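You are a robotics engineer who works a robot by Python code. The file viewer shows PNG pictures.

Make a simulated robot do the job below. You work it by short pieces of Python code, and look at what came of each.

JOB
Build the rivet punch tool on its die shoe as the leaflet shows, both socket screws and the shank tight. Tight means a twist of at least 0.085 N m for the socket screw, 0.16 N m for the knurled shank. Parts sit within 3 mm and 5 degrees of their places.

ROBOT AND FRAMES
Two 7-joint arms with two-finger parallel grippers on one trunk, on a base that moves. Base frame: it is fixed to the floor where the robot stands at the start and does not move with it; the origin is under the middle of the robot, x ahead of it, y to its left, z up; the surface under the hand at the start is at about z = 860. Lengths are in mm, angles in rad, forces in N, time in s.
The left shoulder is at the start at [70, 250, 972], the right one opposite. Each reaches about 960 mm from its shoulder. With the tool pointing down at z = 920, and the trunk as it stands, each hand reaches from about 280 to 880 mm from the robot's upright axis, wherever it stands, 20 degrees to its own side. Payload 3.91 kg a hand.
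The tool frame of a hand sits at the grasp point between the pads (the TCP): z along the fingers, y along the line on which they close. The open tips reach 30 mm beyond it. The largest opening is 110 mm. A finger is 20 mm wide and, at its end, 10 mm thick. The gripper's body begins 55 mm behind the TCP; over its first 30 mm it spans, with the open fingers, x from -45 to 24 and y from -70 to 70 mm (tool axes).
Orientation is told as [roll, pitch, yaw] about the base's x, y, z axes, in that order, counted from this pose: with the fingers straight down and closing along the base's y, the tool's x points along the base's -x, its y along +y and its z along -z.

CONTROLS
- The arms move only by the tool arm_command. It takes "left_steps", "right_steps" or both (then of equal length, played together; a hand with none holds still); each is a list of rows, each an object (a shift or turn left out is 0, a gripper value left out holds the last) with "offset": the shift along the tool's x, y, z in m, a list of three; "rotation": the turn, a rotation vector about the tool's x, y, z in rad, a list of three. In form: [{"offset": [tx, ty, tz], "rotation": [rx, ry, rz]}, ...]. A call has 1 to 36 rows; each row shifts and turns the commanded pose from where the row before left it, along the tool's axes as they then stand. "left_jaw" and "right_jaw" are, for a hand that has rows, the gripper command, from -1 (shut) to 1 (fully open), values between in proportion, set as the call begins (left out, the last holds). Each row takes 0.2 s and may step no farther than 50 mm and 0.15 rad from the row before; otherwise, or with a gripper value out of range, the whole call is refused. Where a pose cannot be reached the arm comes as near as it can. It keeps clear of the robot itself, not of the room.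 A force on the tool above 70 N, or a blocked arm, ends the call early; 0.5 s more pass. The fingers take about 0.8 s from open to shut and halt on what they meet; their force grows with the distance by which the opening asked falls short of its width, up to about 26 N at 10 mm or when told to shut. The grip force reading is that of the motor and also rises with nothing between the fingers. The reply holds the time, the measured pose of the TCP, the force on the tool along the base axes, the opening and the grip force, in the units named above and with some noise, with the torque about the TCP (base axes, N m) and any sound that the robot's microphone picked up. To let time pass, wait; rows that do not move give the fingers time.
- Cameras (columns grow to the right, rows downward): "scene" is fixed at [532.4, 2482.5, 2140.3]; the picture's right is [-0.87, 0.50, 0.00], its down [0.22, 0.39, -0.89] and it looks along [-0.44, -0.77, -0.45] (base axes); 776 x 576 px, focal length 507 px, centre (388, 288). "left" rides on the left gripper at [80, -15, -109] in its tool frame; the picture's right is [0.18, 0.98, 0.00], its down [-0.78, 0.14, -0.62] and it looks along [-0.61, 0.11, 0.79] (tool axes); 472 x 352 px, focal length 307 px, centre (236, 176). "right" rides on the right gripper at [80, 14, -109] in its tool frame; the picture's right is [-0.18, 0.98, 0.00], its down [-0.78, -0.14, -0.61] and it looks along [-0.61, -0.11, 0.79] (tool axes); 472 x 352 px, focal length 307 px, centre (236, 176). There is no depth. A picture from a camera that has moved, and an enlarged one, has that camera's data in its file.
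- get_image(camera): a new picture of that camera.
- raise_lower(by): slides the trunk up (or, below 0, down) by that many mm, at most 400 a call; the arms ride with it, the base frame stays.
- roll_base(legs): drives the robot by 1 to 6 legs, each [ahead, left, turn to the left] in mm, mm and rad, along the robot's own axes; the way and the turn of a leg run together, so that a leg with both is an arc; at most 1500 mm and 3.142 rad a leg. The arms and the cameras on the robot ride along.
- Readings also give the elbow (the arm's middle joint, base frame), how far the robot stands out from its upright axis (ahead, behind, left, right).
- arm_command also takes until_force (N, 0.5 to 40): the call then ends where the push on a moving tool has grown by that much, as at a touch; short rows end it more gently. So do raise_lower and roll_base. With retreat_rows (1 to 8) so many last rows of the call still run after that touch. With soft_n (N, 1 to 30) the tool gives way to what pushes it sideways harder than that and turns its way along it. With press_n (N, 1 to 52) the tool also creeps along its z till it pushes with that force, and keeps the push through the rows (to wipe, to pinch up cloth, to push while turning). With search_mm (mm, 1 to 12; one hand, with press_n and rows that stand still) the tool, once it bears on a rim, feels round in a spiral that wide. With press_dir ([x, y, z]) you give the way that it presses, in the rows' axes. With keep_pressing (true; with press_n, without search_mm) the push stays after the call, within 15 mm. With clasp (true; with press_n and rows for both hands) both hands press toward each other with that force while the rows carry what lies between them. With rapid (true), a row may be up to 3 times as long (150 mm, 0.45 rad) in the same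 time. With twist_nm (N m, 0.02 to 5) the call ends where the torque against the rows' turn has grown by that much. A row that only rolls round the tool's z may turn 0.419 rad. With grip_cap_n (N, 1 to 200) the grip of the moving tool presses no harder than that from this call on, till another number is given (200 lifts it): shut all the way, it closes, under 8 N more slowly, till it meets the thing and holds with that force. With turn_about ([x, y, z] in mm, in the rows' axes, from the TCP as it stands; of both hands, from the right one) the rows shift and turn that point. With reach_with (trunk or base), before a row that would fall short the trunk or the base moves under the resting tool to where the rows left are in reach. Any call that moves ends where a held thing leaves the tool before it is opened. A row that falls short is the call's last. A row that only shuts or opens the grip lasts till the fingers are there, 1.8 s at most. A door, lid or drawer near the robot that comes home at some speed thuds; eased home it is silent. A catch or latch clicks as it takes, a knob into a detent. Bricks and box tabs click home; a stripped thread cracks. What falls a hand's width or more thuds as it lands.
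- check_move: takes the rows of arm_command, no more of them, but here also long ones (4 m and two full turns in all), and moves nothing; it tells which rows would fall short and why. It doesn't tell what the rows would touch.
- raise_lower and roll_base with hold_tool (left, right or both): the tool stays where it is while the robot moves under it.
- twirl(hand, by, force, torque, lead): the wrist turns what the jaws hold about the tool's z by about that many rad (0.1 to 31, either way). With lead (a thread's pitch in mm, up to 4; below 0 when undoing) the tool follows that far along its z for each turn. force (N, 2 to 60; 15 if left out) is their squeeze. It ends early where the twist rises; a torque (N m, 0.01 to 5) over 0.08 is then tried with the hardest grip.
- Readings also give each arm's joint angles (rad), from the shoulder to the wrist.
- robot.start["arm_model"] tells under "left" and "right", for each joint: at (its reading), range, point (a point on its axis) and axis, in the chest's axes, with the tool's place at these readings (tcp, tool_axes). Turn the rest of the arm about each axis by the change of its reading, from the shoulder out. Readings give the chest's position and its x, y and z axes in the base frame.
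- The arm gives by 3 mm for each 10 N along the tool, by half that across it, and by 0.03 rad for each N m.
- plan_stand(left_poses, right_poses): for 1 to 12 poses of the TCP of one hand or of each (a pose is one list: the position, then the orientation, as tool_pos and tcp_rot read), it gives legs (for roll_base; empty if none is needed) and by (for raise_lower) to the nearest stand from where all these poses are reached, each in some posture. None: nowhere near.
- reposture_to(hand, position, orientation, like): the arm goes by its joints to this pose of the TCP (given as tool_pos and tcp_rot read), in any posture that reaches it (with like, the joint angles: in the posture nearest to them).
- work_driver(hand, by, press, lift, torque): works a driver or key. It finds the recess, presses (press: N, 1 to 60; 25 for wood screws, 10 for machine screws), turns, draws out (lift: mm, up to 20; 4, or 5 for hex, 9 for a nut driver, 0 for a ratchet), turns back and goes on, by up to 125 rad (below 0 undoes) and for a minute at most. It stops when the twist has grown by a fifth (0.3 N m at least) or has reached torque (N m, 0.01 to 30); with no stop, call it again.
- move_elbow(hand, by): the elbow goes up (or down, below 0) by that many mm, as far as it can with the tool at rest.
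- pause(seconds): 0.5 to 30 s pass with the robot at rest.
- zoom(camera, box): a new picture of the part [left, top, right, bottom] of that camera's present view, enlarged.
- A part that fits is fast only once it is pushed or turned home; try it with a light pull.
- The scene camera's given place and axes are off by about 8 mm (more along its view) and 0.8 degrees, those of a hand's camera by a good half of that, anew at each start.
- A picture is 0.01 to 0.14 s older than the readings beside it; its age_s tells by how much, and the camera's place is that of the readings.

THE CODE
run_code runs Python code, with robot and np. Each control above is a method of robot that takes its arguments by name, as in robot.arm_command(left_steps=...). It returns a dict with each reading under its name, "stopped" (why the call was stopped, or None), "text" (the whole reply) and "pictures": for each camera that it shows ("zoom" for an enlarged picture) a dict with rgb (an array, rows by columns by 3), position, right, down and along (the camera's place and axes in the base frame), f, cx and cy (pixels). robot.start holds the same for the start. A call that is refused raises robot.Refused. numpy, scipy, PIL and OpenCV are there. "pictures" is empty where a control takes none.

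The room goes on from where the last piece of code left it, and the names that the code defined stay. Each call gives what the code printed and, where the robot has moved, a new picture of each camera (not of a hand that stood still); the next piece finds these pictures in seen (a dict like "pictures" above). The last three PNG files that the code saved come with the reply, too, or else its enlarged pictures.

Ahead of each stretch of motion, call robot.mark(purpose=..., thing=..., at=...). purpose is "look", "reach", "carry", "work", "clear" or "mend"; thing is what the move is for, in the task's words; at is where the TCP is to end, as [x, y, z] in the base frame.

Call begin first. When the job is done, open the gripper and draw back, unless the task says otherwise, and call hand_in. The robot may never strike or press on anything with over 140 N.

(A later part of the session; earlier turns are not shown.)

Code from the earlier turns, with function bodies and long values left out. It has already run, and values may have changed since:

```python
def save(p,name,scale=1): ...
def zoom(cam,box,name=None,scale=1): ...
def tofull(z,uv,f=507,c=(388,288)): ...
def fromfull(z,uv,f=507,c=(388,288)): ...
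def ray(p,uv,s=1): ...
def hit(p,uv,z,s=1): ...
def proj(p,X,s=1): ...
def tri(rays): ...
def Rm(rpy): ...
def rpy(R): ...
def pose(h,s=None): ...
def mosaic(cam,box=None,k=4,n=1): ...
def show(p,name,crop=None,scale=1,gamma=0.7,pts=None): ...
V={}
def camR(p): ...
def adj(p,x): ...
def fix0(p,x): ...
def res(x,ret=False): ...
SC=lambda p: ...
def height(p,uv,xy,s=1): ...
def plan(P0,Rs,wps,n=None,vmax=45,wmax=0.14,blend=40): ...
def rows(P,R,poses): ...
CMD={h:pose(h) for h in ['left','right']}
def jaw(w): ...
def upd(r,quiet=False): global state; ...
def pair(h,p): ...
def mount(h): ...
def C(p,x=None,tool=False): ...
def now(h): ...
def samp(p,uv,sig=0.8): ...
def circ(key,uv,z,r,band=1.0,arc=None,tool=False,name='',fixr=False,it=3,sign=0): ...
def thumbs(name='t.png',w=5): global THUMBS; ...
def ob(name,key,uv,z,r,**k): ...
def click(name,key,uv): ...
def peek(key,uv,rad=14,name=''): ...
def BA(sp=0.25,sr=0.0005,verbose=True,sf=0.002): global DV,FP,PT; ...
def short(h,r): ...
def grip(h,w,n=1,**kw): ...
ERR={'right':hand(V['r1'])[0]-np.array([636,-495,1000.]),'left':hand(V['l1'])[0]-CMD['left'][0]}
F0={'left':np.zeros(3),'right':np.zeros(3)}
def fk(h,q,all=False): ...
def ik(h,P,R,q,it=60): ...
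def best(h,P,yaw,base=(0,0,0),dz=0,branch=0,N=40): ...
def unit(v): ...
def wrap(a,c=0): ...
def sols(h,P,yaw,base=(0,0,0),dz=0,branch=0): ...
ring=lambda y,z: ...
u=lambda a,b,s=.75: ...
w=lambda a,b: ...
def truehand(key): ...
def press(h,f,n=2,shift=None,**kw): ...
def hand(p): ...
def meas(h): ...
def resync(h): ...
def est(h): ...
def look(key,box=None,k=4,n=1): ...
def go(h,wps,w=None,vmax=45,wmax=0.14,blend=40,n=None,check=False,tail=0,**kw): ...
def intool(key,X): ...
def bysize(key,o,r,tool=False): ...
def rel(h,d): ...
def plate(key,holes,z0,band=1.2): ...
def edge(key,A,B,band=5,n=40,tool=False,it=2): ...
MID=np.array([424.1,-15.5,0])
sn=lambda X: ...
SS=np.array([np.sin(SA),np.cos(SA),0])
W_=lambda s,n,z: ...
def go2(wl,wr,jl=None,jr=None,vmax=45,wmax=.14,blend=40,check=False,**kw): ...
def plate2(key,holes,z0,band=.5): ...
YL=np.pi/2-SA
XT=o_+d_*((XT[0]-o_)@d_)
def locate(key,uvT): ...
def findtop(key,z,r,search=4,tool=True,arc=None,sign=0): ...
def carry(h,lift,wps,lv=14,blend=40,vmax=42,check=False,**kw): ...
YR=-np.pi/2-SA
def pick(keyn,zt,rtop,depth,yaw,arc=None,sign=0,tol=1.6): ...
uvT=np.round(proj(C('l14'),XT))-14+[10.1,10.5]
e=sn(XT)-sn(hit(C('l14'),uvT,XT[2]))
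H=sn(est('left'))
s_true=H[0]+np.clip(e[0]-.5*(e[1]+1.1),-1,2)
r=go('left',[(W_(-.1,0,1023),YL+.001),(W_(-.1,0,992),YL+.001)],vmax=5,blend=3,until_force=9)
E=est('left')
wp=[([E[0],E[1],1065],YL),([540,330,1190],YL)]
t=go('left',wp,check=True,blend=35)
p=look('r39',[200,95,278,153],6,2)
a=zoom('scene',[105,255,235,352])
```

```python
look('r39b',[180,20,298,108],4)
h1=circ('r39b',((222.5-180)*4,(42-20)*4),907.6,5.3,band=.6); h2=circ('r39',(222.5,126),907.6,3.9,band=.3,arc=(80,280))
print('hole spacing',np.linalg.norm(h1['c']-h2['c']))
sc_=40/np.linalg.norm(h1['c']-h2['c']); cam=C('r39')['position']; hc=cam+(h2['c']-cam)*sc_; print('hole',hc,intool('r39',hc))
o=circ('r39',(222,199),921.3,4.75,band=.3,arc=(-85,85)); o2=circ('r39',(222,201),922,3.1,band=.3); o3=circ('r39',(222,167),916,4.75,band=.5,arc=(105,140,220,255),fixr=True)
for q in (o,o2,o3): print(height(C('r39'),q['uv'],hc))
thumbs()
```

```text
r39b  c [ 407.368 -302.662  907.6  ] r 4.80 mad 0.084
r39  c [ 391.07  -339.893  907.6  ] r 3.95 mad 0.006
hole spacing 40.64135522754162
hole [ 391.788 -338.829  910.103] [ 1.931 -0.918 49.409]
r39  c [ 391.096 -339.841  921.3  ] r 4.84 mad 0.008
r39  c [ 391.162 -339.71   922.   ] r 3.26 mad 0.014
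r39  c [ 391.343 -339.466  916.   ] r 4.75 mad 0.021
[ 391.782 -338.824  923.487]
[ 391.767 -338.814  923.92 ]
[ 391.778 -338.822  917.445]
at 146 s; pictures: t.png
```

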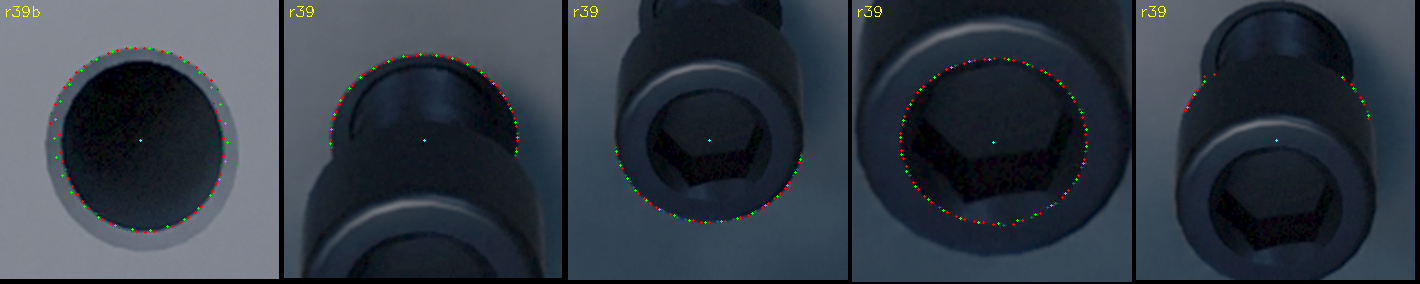

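```python
robot.mark(purpose='reach',thing='first socket screw',at=[391.1,-339.8,943.7])
r=go('right',[([391.15,-339.85,943.5],YR)],vmax=10,until_force=5)
BS=[200,108,278,166]
look('r40',BS,6); o=findtop('r40',22.5,4.83,arc=(-85,85),sign=1); d=(o['c']+o['size'])/2
if not r['stopped'] and np.linalg.norm(d[:2])<1.5:
    r=grip('right',0); look('r41',BS,6); o=findtop('r41',22,3.26,search=2); show(V['r41'],'a.png',scale=2,gamma=.5)
thumbs()
```

```text
t 147.4 right pos [392.4, -340.7, 943.3] F [0.1, 0.0, -1.2] M [0.01, -0.02, 0.01] w 27.5 g 0.0 stopped: None
    meas [ 392.87 -340.81  942.98] est [ 391.58 -340.09  943.37] [-0.002 -0.001 -1.986] q [2.346, 1.71, -2.096, 2.049, -1.548, 1.834, -0.787]
r40  c [-0.698 -1.34  22.5  ] r 4.84 mad 0.012
   by size [-0.474 -1.301 22.143]
t 148.1 right pos [392.1, -340.1, 944.6] F [0.0, -0.1, 0.0] M [-0.08, -0.05, 0.0] w 8.9 g 26.3 stopped: None
r41  c [-1.863  0.213 22.   ] r 3.58 mad 0.063
   by size [ 5.431  1.348 10.61 ]
at 148 s; pictures: scene, right, a.png, t.png
```

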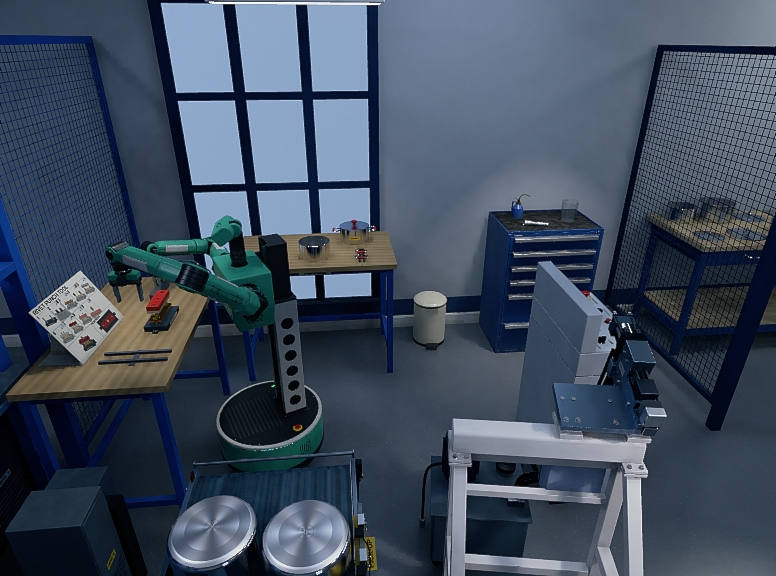

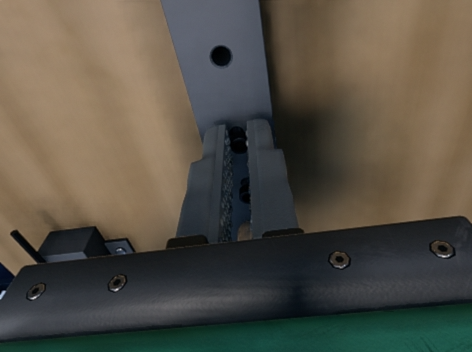

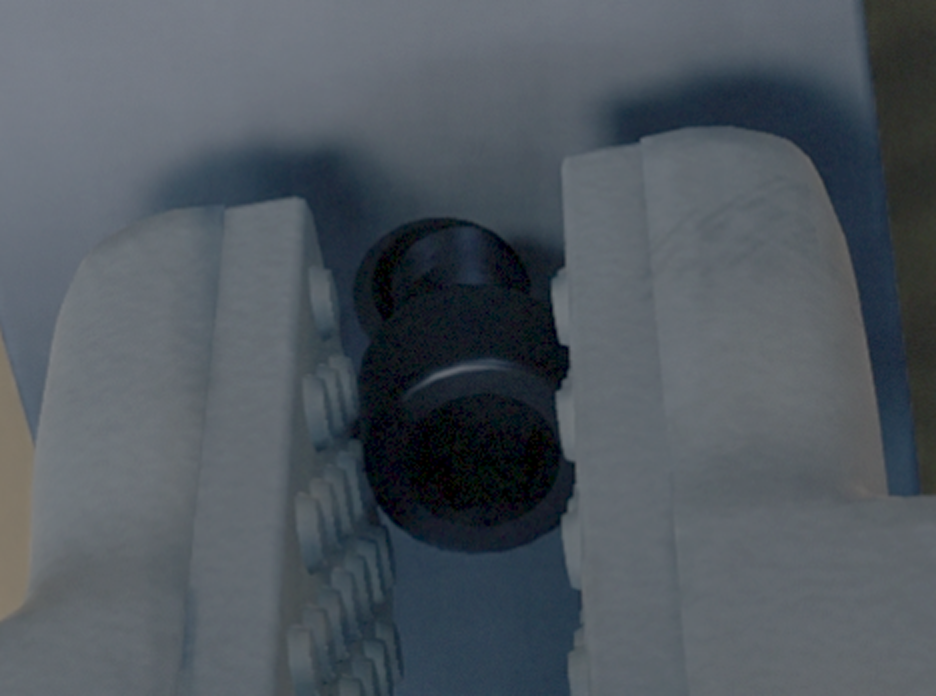

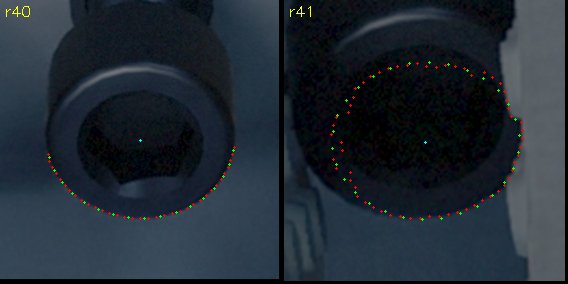

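```python
E=est('right')
robot.mark(purpose='carry',thing='first socket screw',at=W_(46,0,1026).tolist())
carry('right',30,[([E[0],E[1],1070],YR),(W_(25,8,1085),YR),(W_(46,0,1066),YR)],lv=10,blend=60)
p=look('r42',[195,45,285,170],6,2); show(p,'a.png',scale=1.5,gamma=.6,pts=[proj(C('r42'),np.array([W_(s_,0,989.8) for s_ in (45.7,69.7)]))])
a=zoom('scene',[105,245,235,342]); show(a,'b.png',crop=[220,180,420,400],scale=4);
```

```text
t 155.7 right pos [442.8, 28.0, 1065.7] F [0.0, 0.1, 0.3] M [0.02, 0.02, 0.01] w 8.9 g 25.4 stopped: None
    meas [ 442.79   27.54 1065.36] est [ 442.72   27.27 1065.55] [-0.003 -0.002 -1.985] q [-0.623, 2.449, 0.99, 2.098, -0.913, 1.353, -0.04]
at 156 s; pictures: scene, right, a.png, b.png
```

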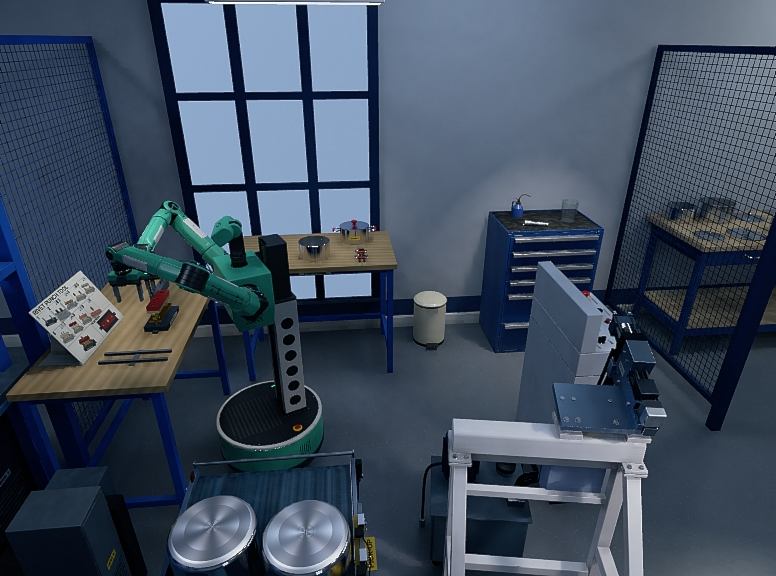

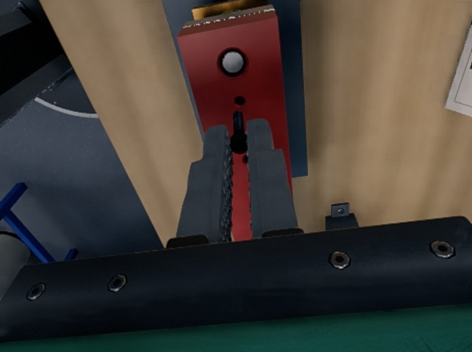

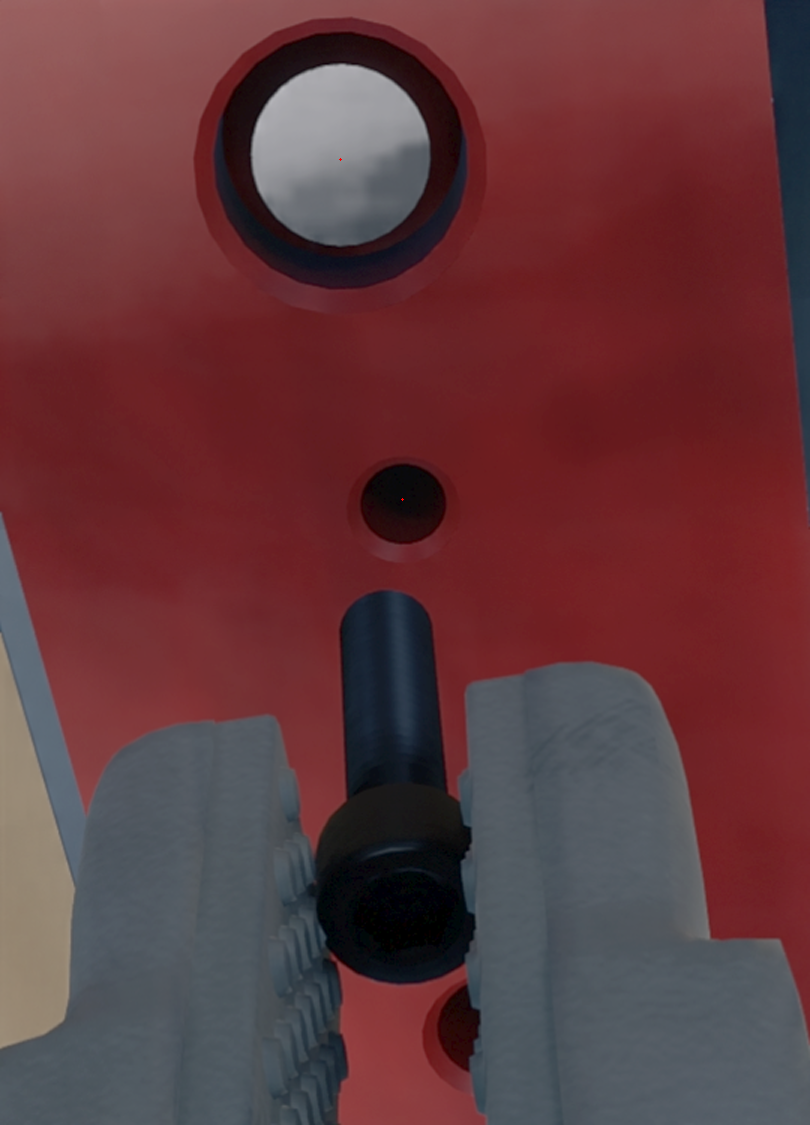

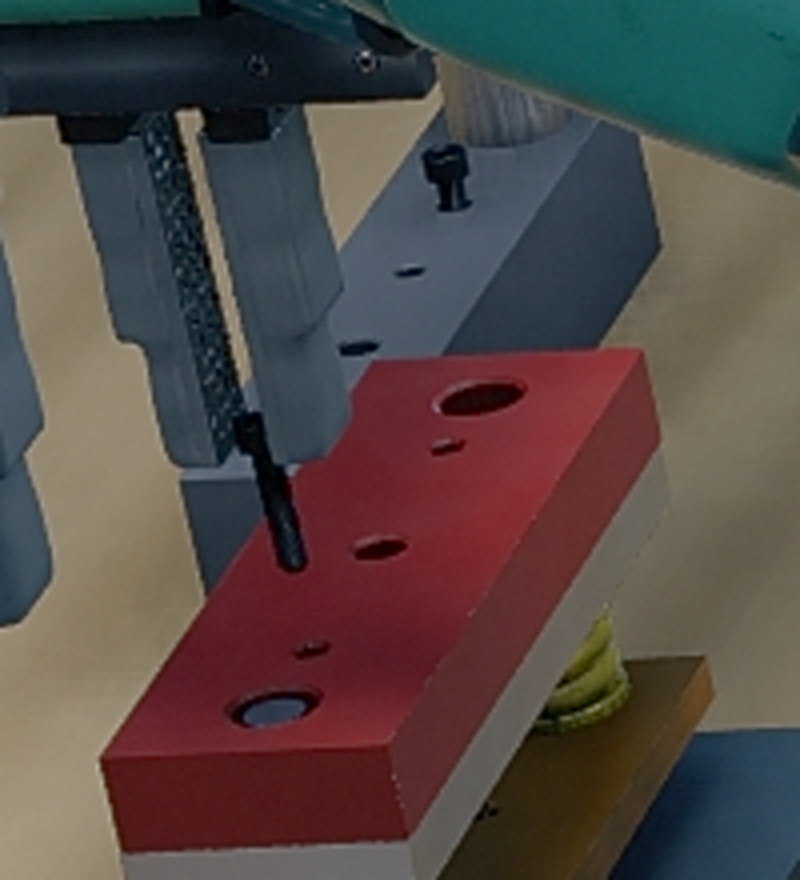

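```python
o0=circ('r42',u(341,155,1.5),988.4,5.8,band=.4); o1=circ('r42',u(340,166,1.5),989.7,9.5,band=.4); o2=circ('r42',u(403,510,1.5),989.7,3.98,band=.35)
print([sn(o['c']).round(2) for o in (o0,o1,o2)],'hole in tool',intool('r42',o2['c']))
ot=circ('r42',u(386,635,1.5),56,2.9,band=.3,arc=(100,260),tool=True); oh=circ('r42',u(399,910,1.5),22.3,4.83,band=.3,arc=(-60,60),tool=True,fixr=True,sign=1)
ob_=circ('r42',u(398,857,1.5),28,4.83,band=.4,arc=(125,235),tool=True,fixr=True)
A=SC(a); sp=lambda x,y:np.array([220+x/4,180+y/4]); off=proj(A,o2['c'])-sp(312,650)
Xt=tri([ray(A,sp(293,566)+off),ray(C('r42'),ot['uv'])]); print('tip',Xt,intool('r42',Xt[0]))
Xh=tri([ray(A,sp(245,418)+off),ray(C('r42'),oh['uv'])]); print('head',Xh,intool('r42',Xh[0]))
thumbs()
```

```text
r42  c [451.91   48.095 988.4  ] r 5.87 mad 0.008
r42  c [451.642  47.697 989.7  ] r 9.56 mad 0.017
r42  c [442.006  25.643 989.7  ] r 4.00 mad 0.015
[array([ 69.41,  -0.02, 988.4 ]), array([ 68.94,  -0.11, 989.7 ]), array([ 44.87,  -0.1 , 989.7 ])] hole in tool [-1.653  0.219 75.854]
r42  c [-0.92  -0.903 56.   ] r 3.02 mad 0.007
r42  c [-0.831  0.009 22.3  ] r 4.83 mad 0.013
r42  c [-0.833 -0.01  28.   ] r 4.83 mad 0.018
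tip (array([ 441.768,   26.963, 1009.804]), [0.35, 0.35]) [-0.573 -0.588 55.751]
head (array([ 443.92 ,   27.73 , 1044.887]), [0.98, 0.98]) [ 0.938  0.973 20.661]
at 156 s; pictures: t.png
```

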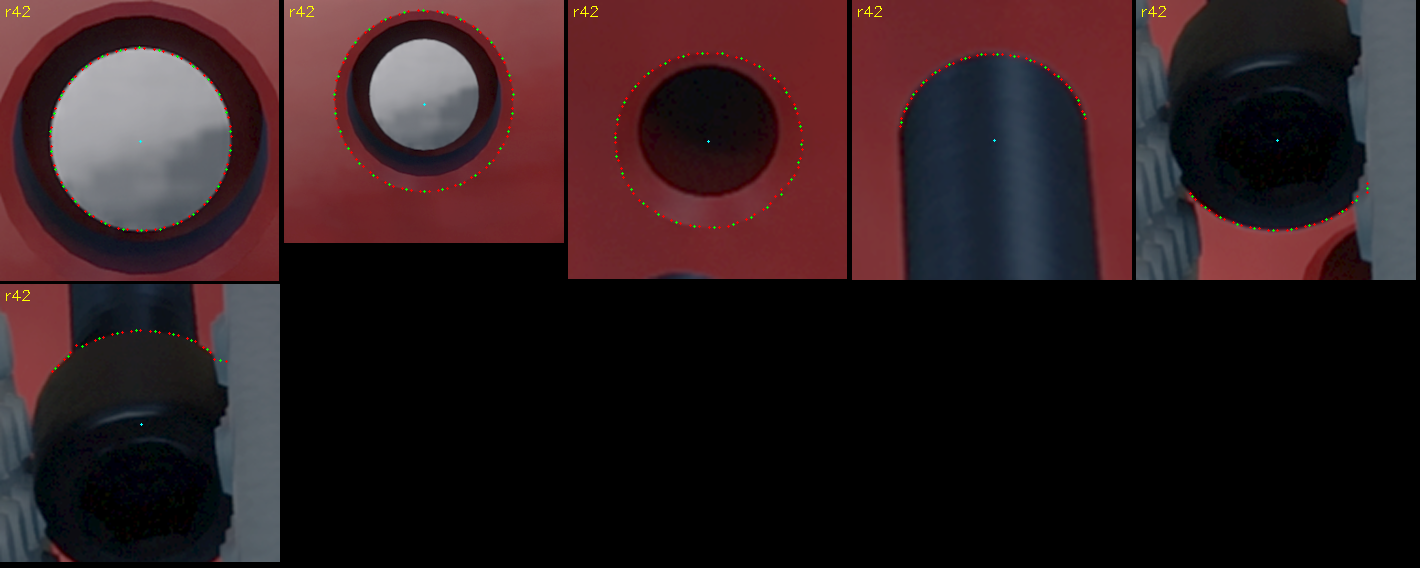

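```python
r=go('right',[(rel('right',[-.4,1.0,15.5]),YR)],vmax=8)
p=look('r43',[195,50,285,145],6,1); show(p,'a.png',scale=1.5,gamma=.6)
def redpose(key,s0,zt):
    """tool-frame place of the hole at s0, from the left post's bore"""
    P,R=hand(V[key]); o=circ(key,W_(69.4,0,0),989.8,9.5,band=1.0,it=5); X=bysize(key,o,9.5); return o,X
o=circ('r43',W_(69.4,0,0),988.4,5.85,band=1.5,it=5,sign=-1)
o1=circ('r43',o['c']-.4*SS,989.7,9.52,band=.5,it=4); o2=circ('r43',o1['c']-24*SS,989.7,3.98,band=.35,arc=(100,260))
print([sn(q['c']).round(2) for q in (o,o1,o2)],'hole in tool',intool('r43',o2['c']),intool('r43',bysize('r43',o1,9.5)-24*SS))
thumbs()
```

```text
t 156.7 right pos [442.5, 27.4, 1049.0] F [-0.2, 0.0, -0.4] M [0.04, 0.0, -0.01] w 8.9 g 26.4 stopped: None
    meas [ 443.2    26.93 1048.86] est [ 443.41   26.61 1049.75] [-0.003 -0.002 -1.986] q [-0.641, 2.452, 0.969, 2.117, -0.939, 1.319, -0.03]
r43  c [451.952  47.995 988.4  ] r 5.86 mad 0.001
r43  c [451.679  47.601 989.7  ] r 9.55 mad 0.010
r43  c [442.012  25.575 989.7  ] r 3.99 mad 0.007
[array([ 69.33,   0.05, 988.4 ]), array([ 68.86,  -0.04, 989.7 ]), array([ 44.81,  -0.06, 989.7 ])] hole in tool [-1.414 -0.681 60.057] [-1.077 -0.59  59.243]
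at 157 s; pictures: scene, right, a.png, t.png
```

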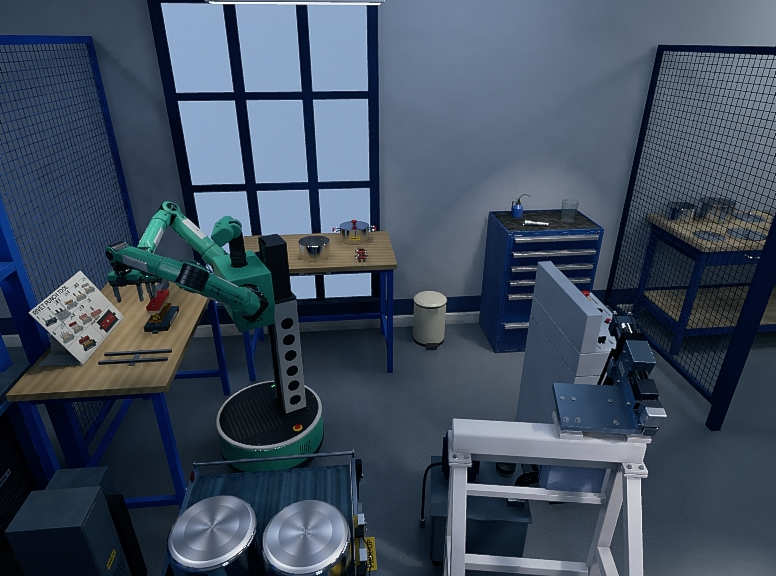

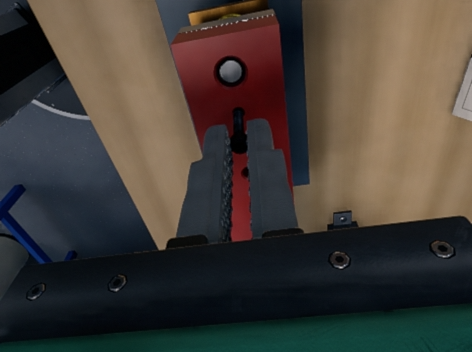

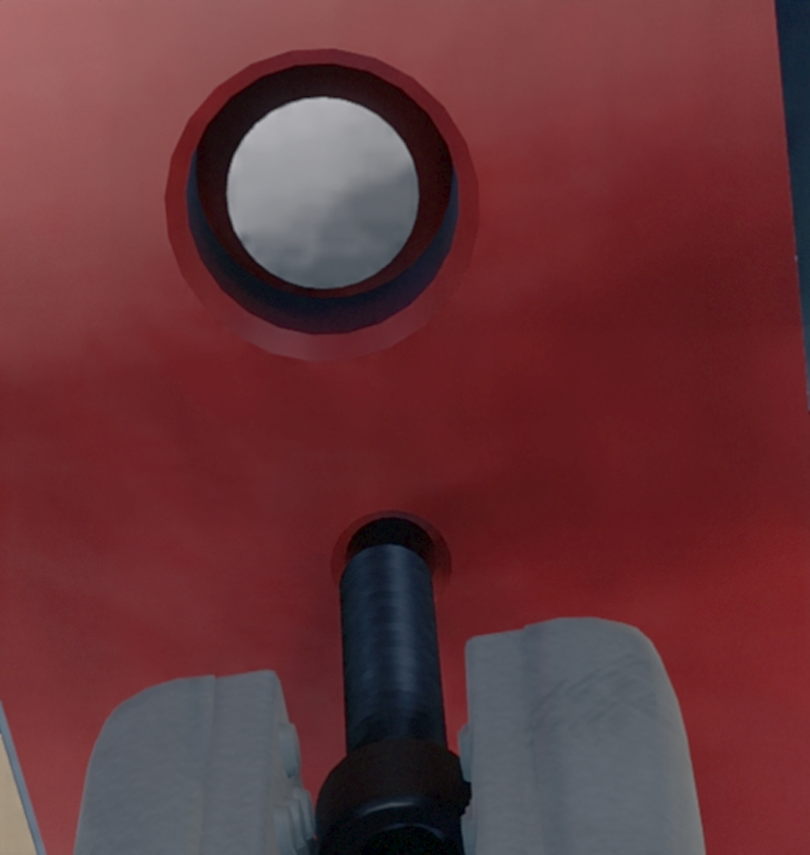

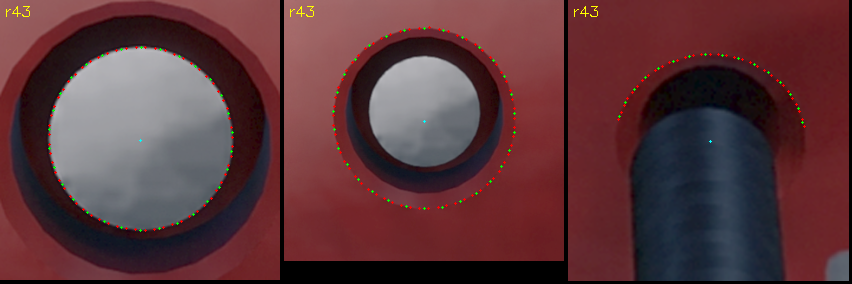

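```python
r=go('right',[(rel('right',[-.2,.2,6]),YR),(rel('right',[-.3,-.6,29]),YR)],vmax=4,blend=2,until_force=6)
print('F s,n',sn(np.array(r['right_force'])+MID),'meas',sn(meas('right')[0]))
p=look('r44',[195,55,285,170],6,1); show(p,'a.png',scale=1.3,gamma=.6)
a=zoom('scene',[105,245,235,342]); show(a,'b.png',crop=[220,180,420,400],scale=4);
```

```text
t 159.4 right pos [443.4, 26.3, 1022.1] F [-1.3, -0.4, -1.2] M [-0.01, 0.01, -0.02] w 8.8 g 26.2 stopped: stopped in row 10 (right hand): the force on the tool changed by as much as was asked; the commanded pose now lies on the row's line, as far along as the tool got
    ["stopped in row 10 (right hand): the force on the tool changed by as much as was asked; the commanded pose now lies on the row's line, as far along as the tool got"]
    meas [ 443.22   26.08 1022.16] est [ 442.78   26.56 1022.18] [-0.004 -0.001 -1.986] q [-0.668, 2.457, 0.935, 2.149, -0.984, 1.262, -0.01]
F s,n [-0.888 -1.031 -1.2  ] meas [  45.758    0.839 1022.155]
at 159 s; pictures: scene, right, a.png, b.png
```

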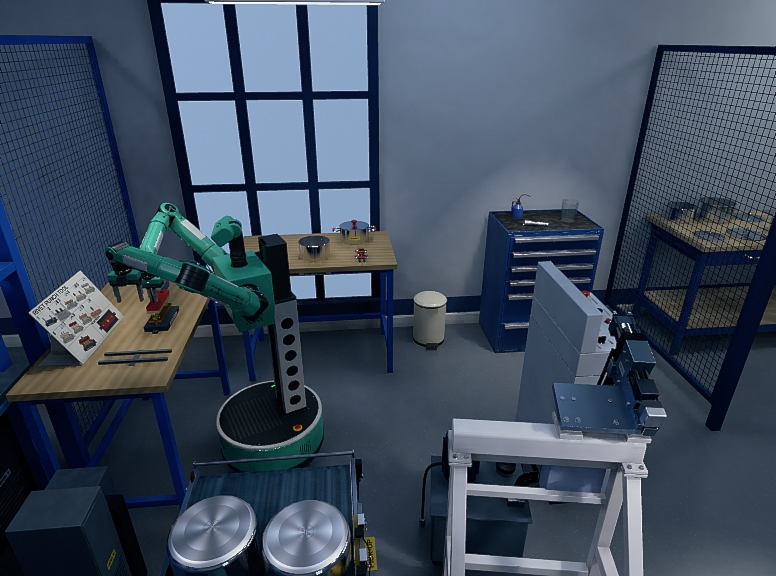

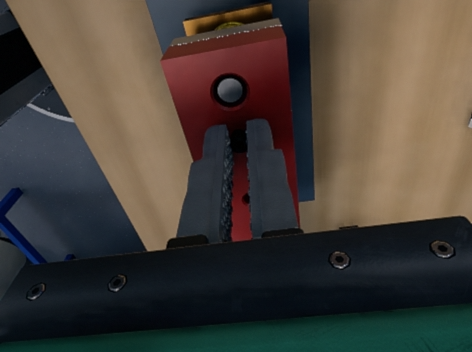

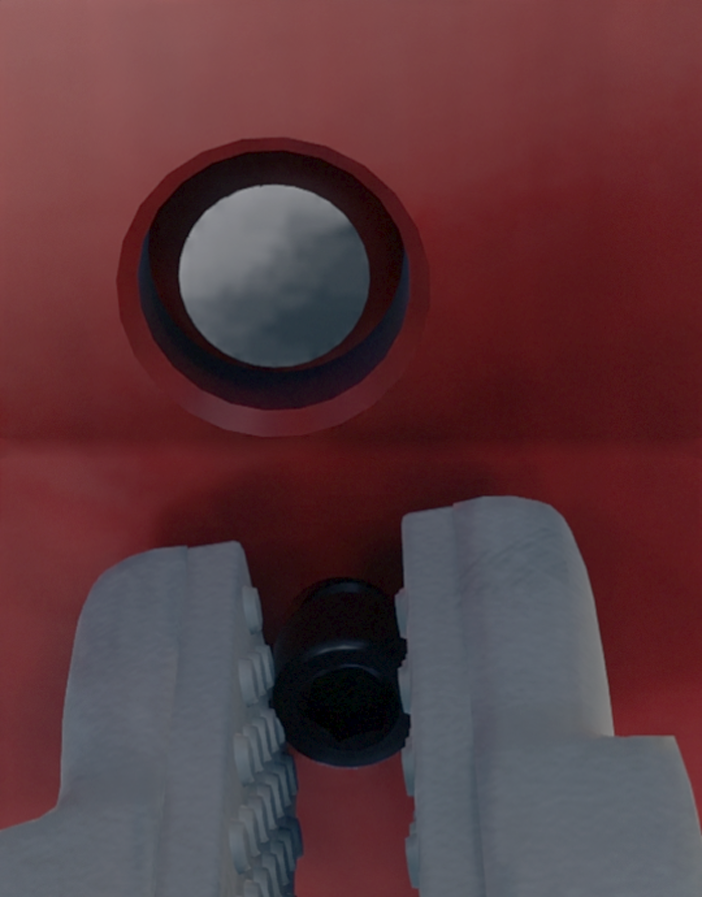

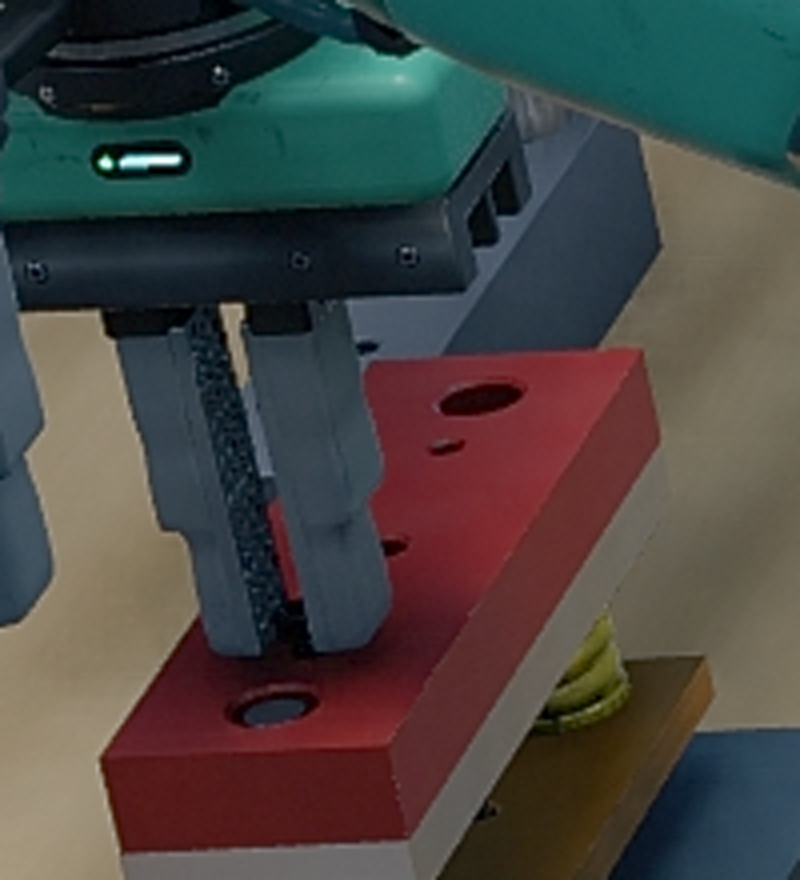

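```python
def twirl(by,**kw):
    r=upd(robot.twirl(hand='right',by=by,**kw),True); short('right',r); resync('right')
    print('    meas',sn(CMD['right'][0]).round(2),rpy(CMD['right'][1]).round(4),'q',r.get('right_joint angles')); return r
o1=circ('r44',u(274,288,1.3),989.9,9.52,band=.5,it=4); X=bysize('r44',o1,9.5); print(sn(X),'hole in tool',intool('r44',X-24*SS))
circ('r44',(-.83,0,0),22.3,4.83,band=.8,arc=(-60,60),tool=True,fixr=True,sign=1)
robot.mark(purpose='work',thing='first socket screw',at=W_(45.5,0,1019).tolist())
r=twirl(6.3,lead=1.0,torque=0.14)
p=look('r45',[160,70,320,200],4); show(p,'a.png',scale=1.5,gamma=.6)
a=zoom('scene',[105,245,235,342]); show(a,'b.png',crop=[220,180,420,400],scale=4); THUMBS=[]
```

```text
r44  c [451.611  48.134 989.9  ] r 9.52 mad 0.010
[ 69.443  -0.286 990.182] hole in tool [-0.536 -0.415 32.001]
r44  c [-0.208  0.009 22.3  ] r 4.83 mad 0.018
t 174.9 right pos [442.4, 25.0, 1023.1] F [-0.9, 0.3, -0.7] M [0.02, 0.03, 0.04] w 16.9 g 0.0 stopped: None
    ['fingers rolled: 6.301', 'strokes: 4']
    meas [  45.21    0.13 1022.08] [-0.    -0.007 -2.013] q [-0.73, 2.429, 1.011, 2.149, -1.023, 1.316, 0.054]
at 175 s; pictures: scene, right, a.png, b.png
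```

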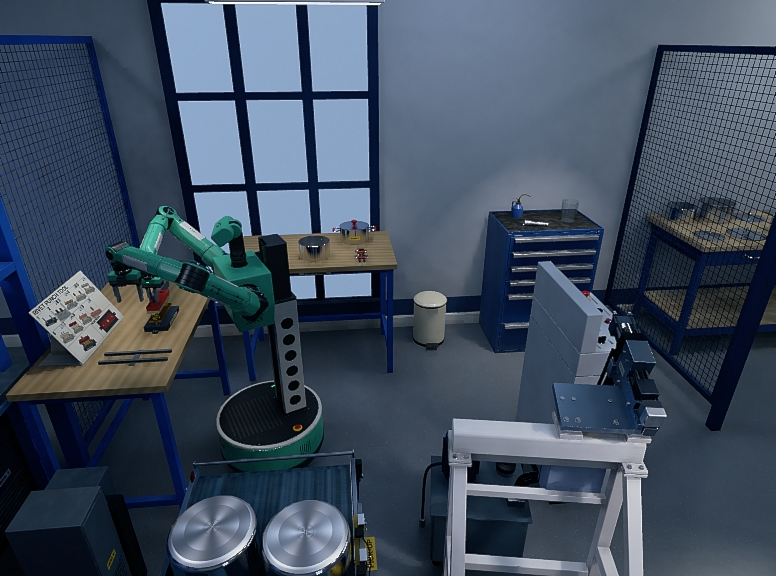

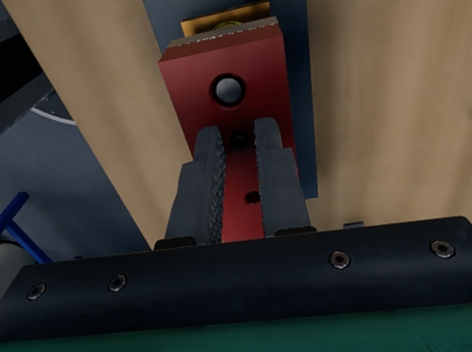

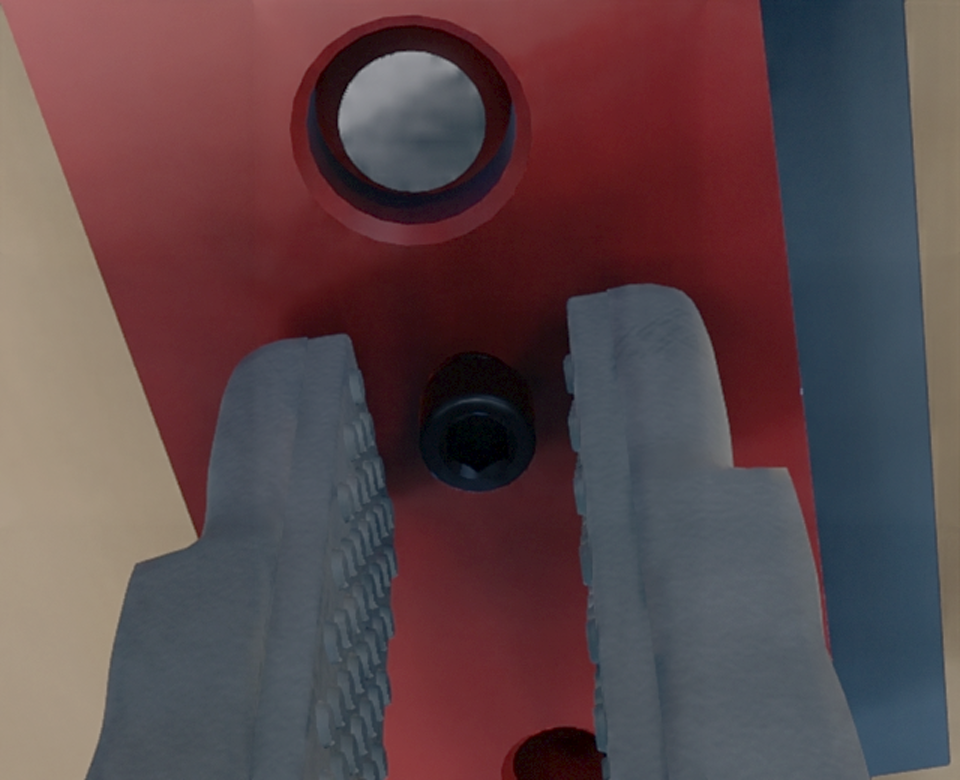

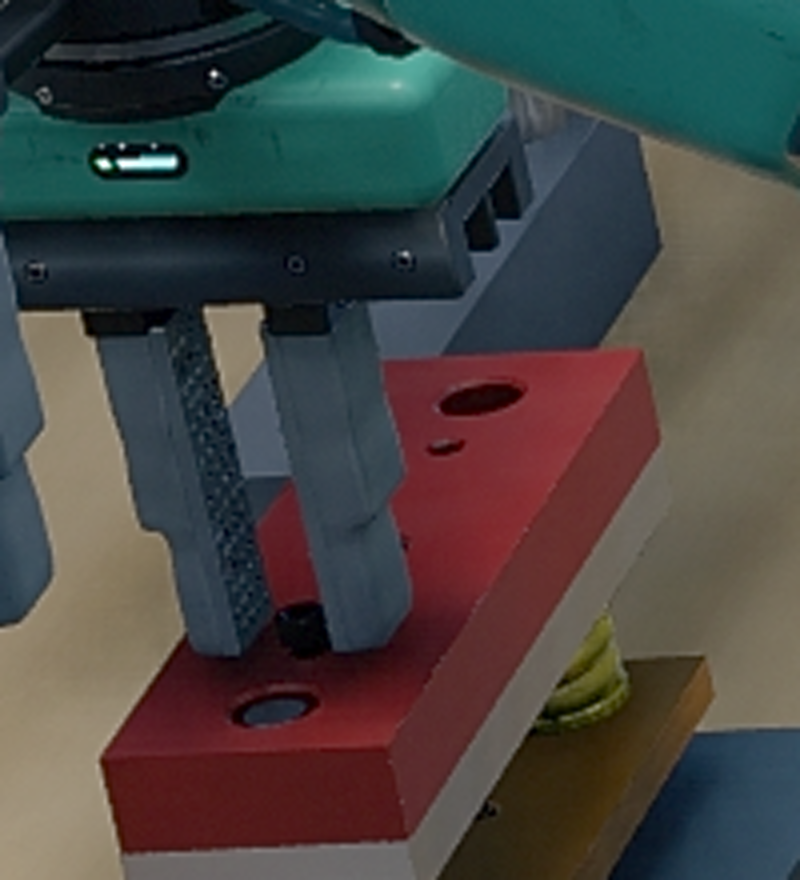

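```python
def headheight(key,sref,rref,sscrew,zh):
    p=C(key); P,R=hand(V[key])
    o=circ(key,W_(sref,0,0),990,rref,band=.9,it=5) if np.isscalar(sref) else circ(key,sref[1],990,rref,band=.45,it=4)
    s0=sref if np.isscalar(sref) else sref[0]
    X=bysize(key,o,rref); H=X+(sscrew-s0)*SS
    q=circ(key,H,X[2]+zh,4.83,band=1.2,arc=(-60,60),fixr=True,sign=1,it=4); T=height(p,q['uv'],H)
    print('plate',sn(X).round(2),'hole in tool',intool(key,H).round(2),'head rim above plate %.2f'%(T[2]-X[2]),'head in tool',intool(key,T).round(2))
headheight('r44',(69.4,u(274,288,1.3)),9.5,45.4,9.3); headheight('r45',(69.4,u(411,130,1.5)),9.5,45.4,8.7); thumbs()
```

```text
r44  c [451.637  48.168 990.   ] r 9.51 mad 0.009
r44  c [442.473  26.13  999.474] r 4.83 mad 0.025
plate [ 69.44  -0.29 990.17] hole in tool [-0.54 -0.42 32.01] head rim above plate 9.09 head in tool [-0.62 -0.05 22.92]
r45  c [451.297  47.543 990.   ] r 9.51 mad 0.017
r45  c [442.355  25.676 998.807] r 4.83 mad 0.025
plate [ 68.7   -0.35 990.11] hole in tool [-0.3  -0.46 31.98] head rim above plate 8.01 head in tool [-0.43  0.02 23.96]
at 175 s; pictures: t.png
```

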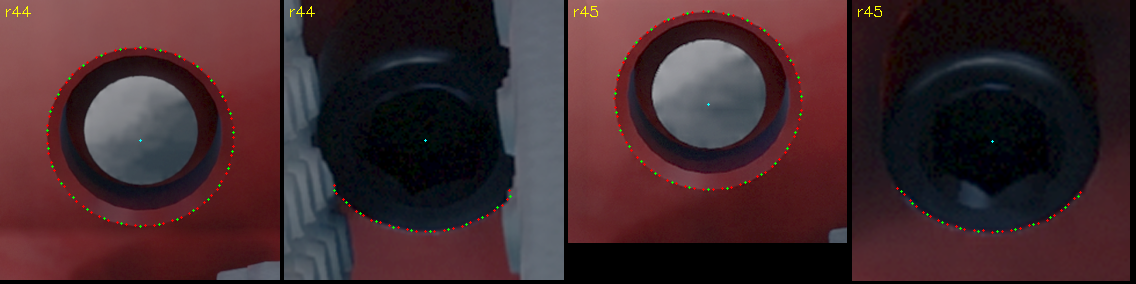

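```python
r=twirl(19,lead=1.1,torque=0.14); print(r['text'])
p=look('r46',[160,70,320,200],4); show(p,'a.png',scale=1.5,gamma=.6)
a=zoom('scene',[105,245,235,342]); show(a,'b.png',crop=[220,180,420,400],scale=4);
```

```text
t 216.5 right pos [442.2, 24.7, 1022.7] F [-1.2, -0.1, 0.1] M [-0.01, -0.04, -0.04] w 16.2 g 0.1 stopped: None
    ['fingers rolled: 19.007', 'strokes: 8']
    meas [  45.32   -0.29 1022.18] [-0.01  -0.014 -2.181] q [-0.677, 2.457, 0.941, 2.143, -0.979, 1.272, 0.182]
clock: 216.5
left_tool_pos: [538.0, 330.0, 1187.7]
left_tcp_rot: [0.002, -0.001, 1.158]
left_force: [-0.4, 0.1, 1.2]
left_mean force: [-0.14, -0.45, 0.04]
left_moment: [-0.02, 0.04, 0.01]
left_width: 78.1
left_grasp_force: 0.0
left_joint angles: [2.414, 0.499, -1.944, 1.583, -0.852, 1.653, -1.012]
left_elbow: [317.7, 625.4, 1336.9]
right_tool_pos: [442.2, 24.7, 1022.7]
right_tcp_rot: [-0.01, -0.014, -2.181]
right_force: [-1.2, -0.1, 0.1]
right_mean force: [-0.05, -0.72, -0.83]
right_moment: [-0.01, -0.04, -0.04]
right_width: 16.2
right_grasp_force: 0.1
right_joint angles: [-0.677, 2.457, 0.941, 2.143, -0.979, 1.272, 0.182]
right_elbow: [280.2, -292.1, 1311.7]
trunk travel left (down, up): [-507.0, 433.0]
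robot x, y, heading: [0.1, 199.8, -0.001]
stands out: [599.0, 290.0, 508.0, 573.0]
chest position: [2.6, 199.3, 1072.2]
chest axes: [[1.0, 0.0006, -0.0031], [-0.0006, 1.0, -0.0003], [0.0031, 0.0003, 1.0]]
fingers rolled: 19.007
strokes: 8
at 217 s; pictures: scene, right, a.png, b.png
```

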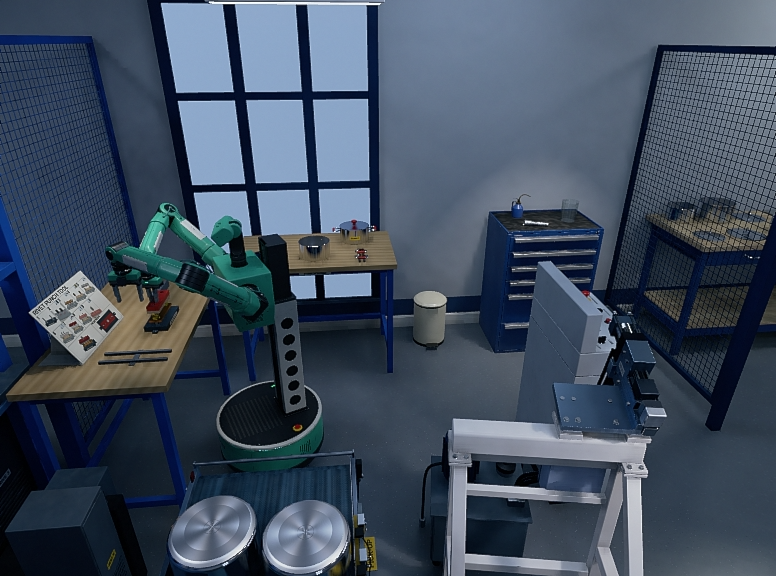

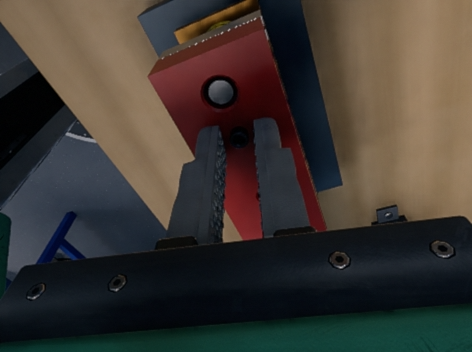

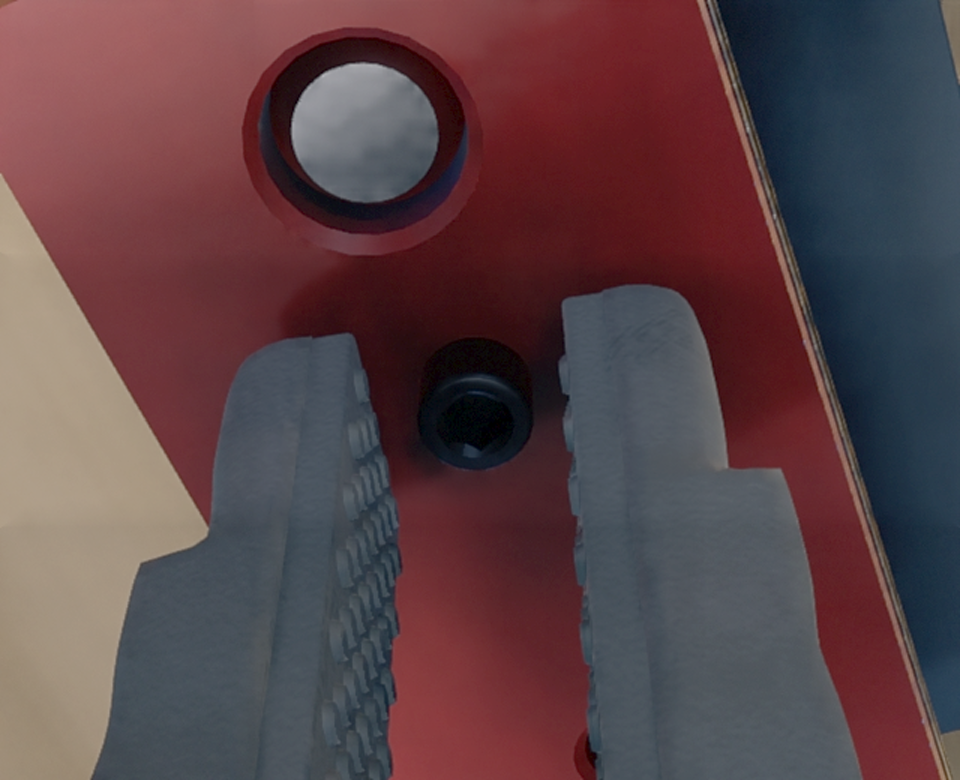

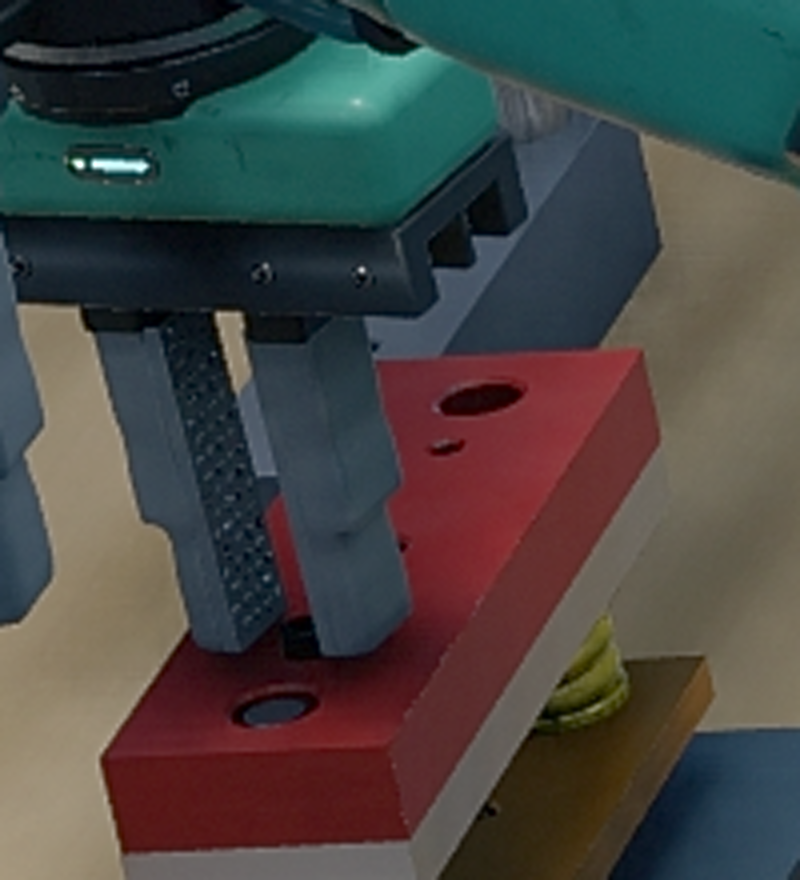

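```python
headheight('r46',(69.4,u(363,141,1.5)),9.5,45.4,5.6)
p=look('r46b',BS,6,4); show(p,'a.png',scale=2,gamma=.45)
q=circ('r46b',(0,0,0),31.8,4.9,band=.8,arc=(110,250),tool=True,sign=1)
thumbs()
```

```text
r46  c [450.707  48.091 990.   ] r 9.54 mad 0.017
r46  c [441.733  26.337 996.119] r 4.83 mad 0.023
plate [ 69.13  -1.01 990.52] hole in tool [ 0.11 -0.34 31.67] head rim above plate 4.98 head in tool [-0.   -0.13 26.69]
r46b  c [ 0.231 -0.076 31.8  ] r 4.92 mad 0.004
at 217 s; pictures: a.png, t.png
```

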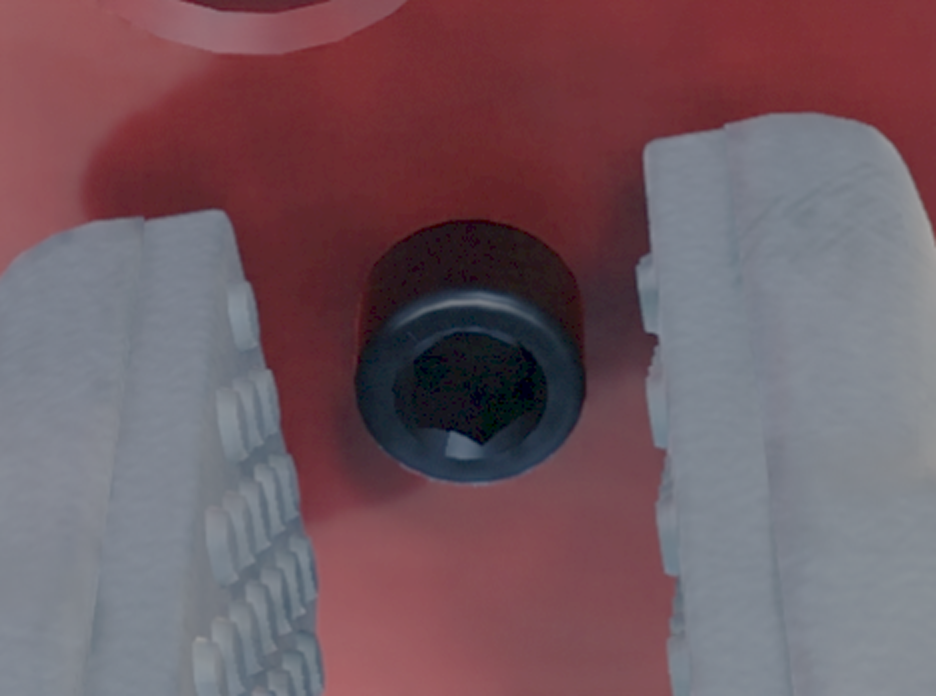

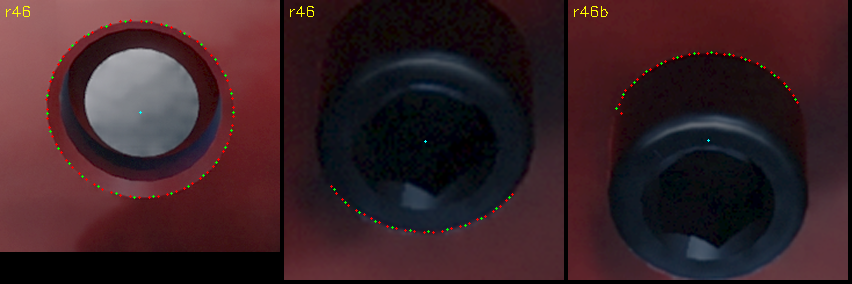

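```python
P,R=hand(V['r46']); Hd=P+R@np.array([0.05,-.1,29])
r=go('right',[([Hd[0],Hd[1],P[2]-2.6],rpy(R)[2])],vmax=4,until_force=4)
r=twirl(5,lead=1.0,torque=0.14)
p=look('r47',[160,70,320,200],4); show(p,'a.png',scale=1.5,gamma=.6);
```

```text
t 217.3 right pos [441.3, 25.1, 1018.2] F [-0.1, -1.1, 0.0] M [-0.04, 0.01, -0.02] w 16.2 g 0.0 stopped: None
    meas [ 441.08   25.7  1018.37] est [ 441.37   25.98 1019.28] [ 0.    -0.    -2.174] q [-0.724, 2.426, 1.0, 2.159, -1.028, 1.299, 0.218]
t 233.3 right pos [443.1, 26.4, 1019.1] F [-0.9, 0.6, -0.1] M [-0.01, 0.02, 0.01] w 15.9 g 0.0 stopped: it turns too hard, or the strokes slip, at about 0.12 N m
    ['fingers rolled: 2.443', 'strokes: 4', 'stopped: it turns too hard, or the strokes slip, at about 0.12 N m']
    meas [  46.19    0.95 1019.36] [ 0.002 -0.004 -1.654] q [-0.759, 2.416, 1.038, 2.154, -1.047, 1.326, -0.286]
at 233 s; pictures: scene, right, a.png
```

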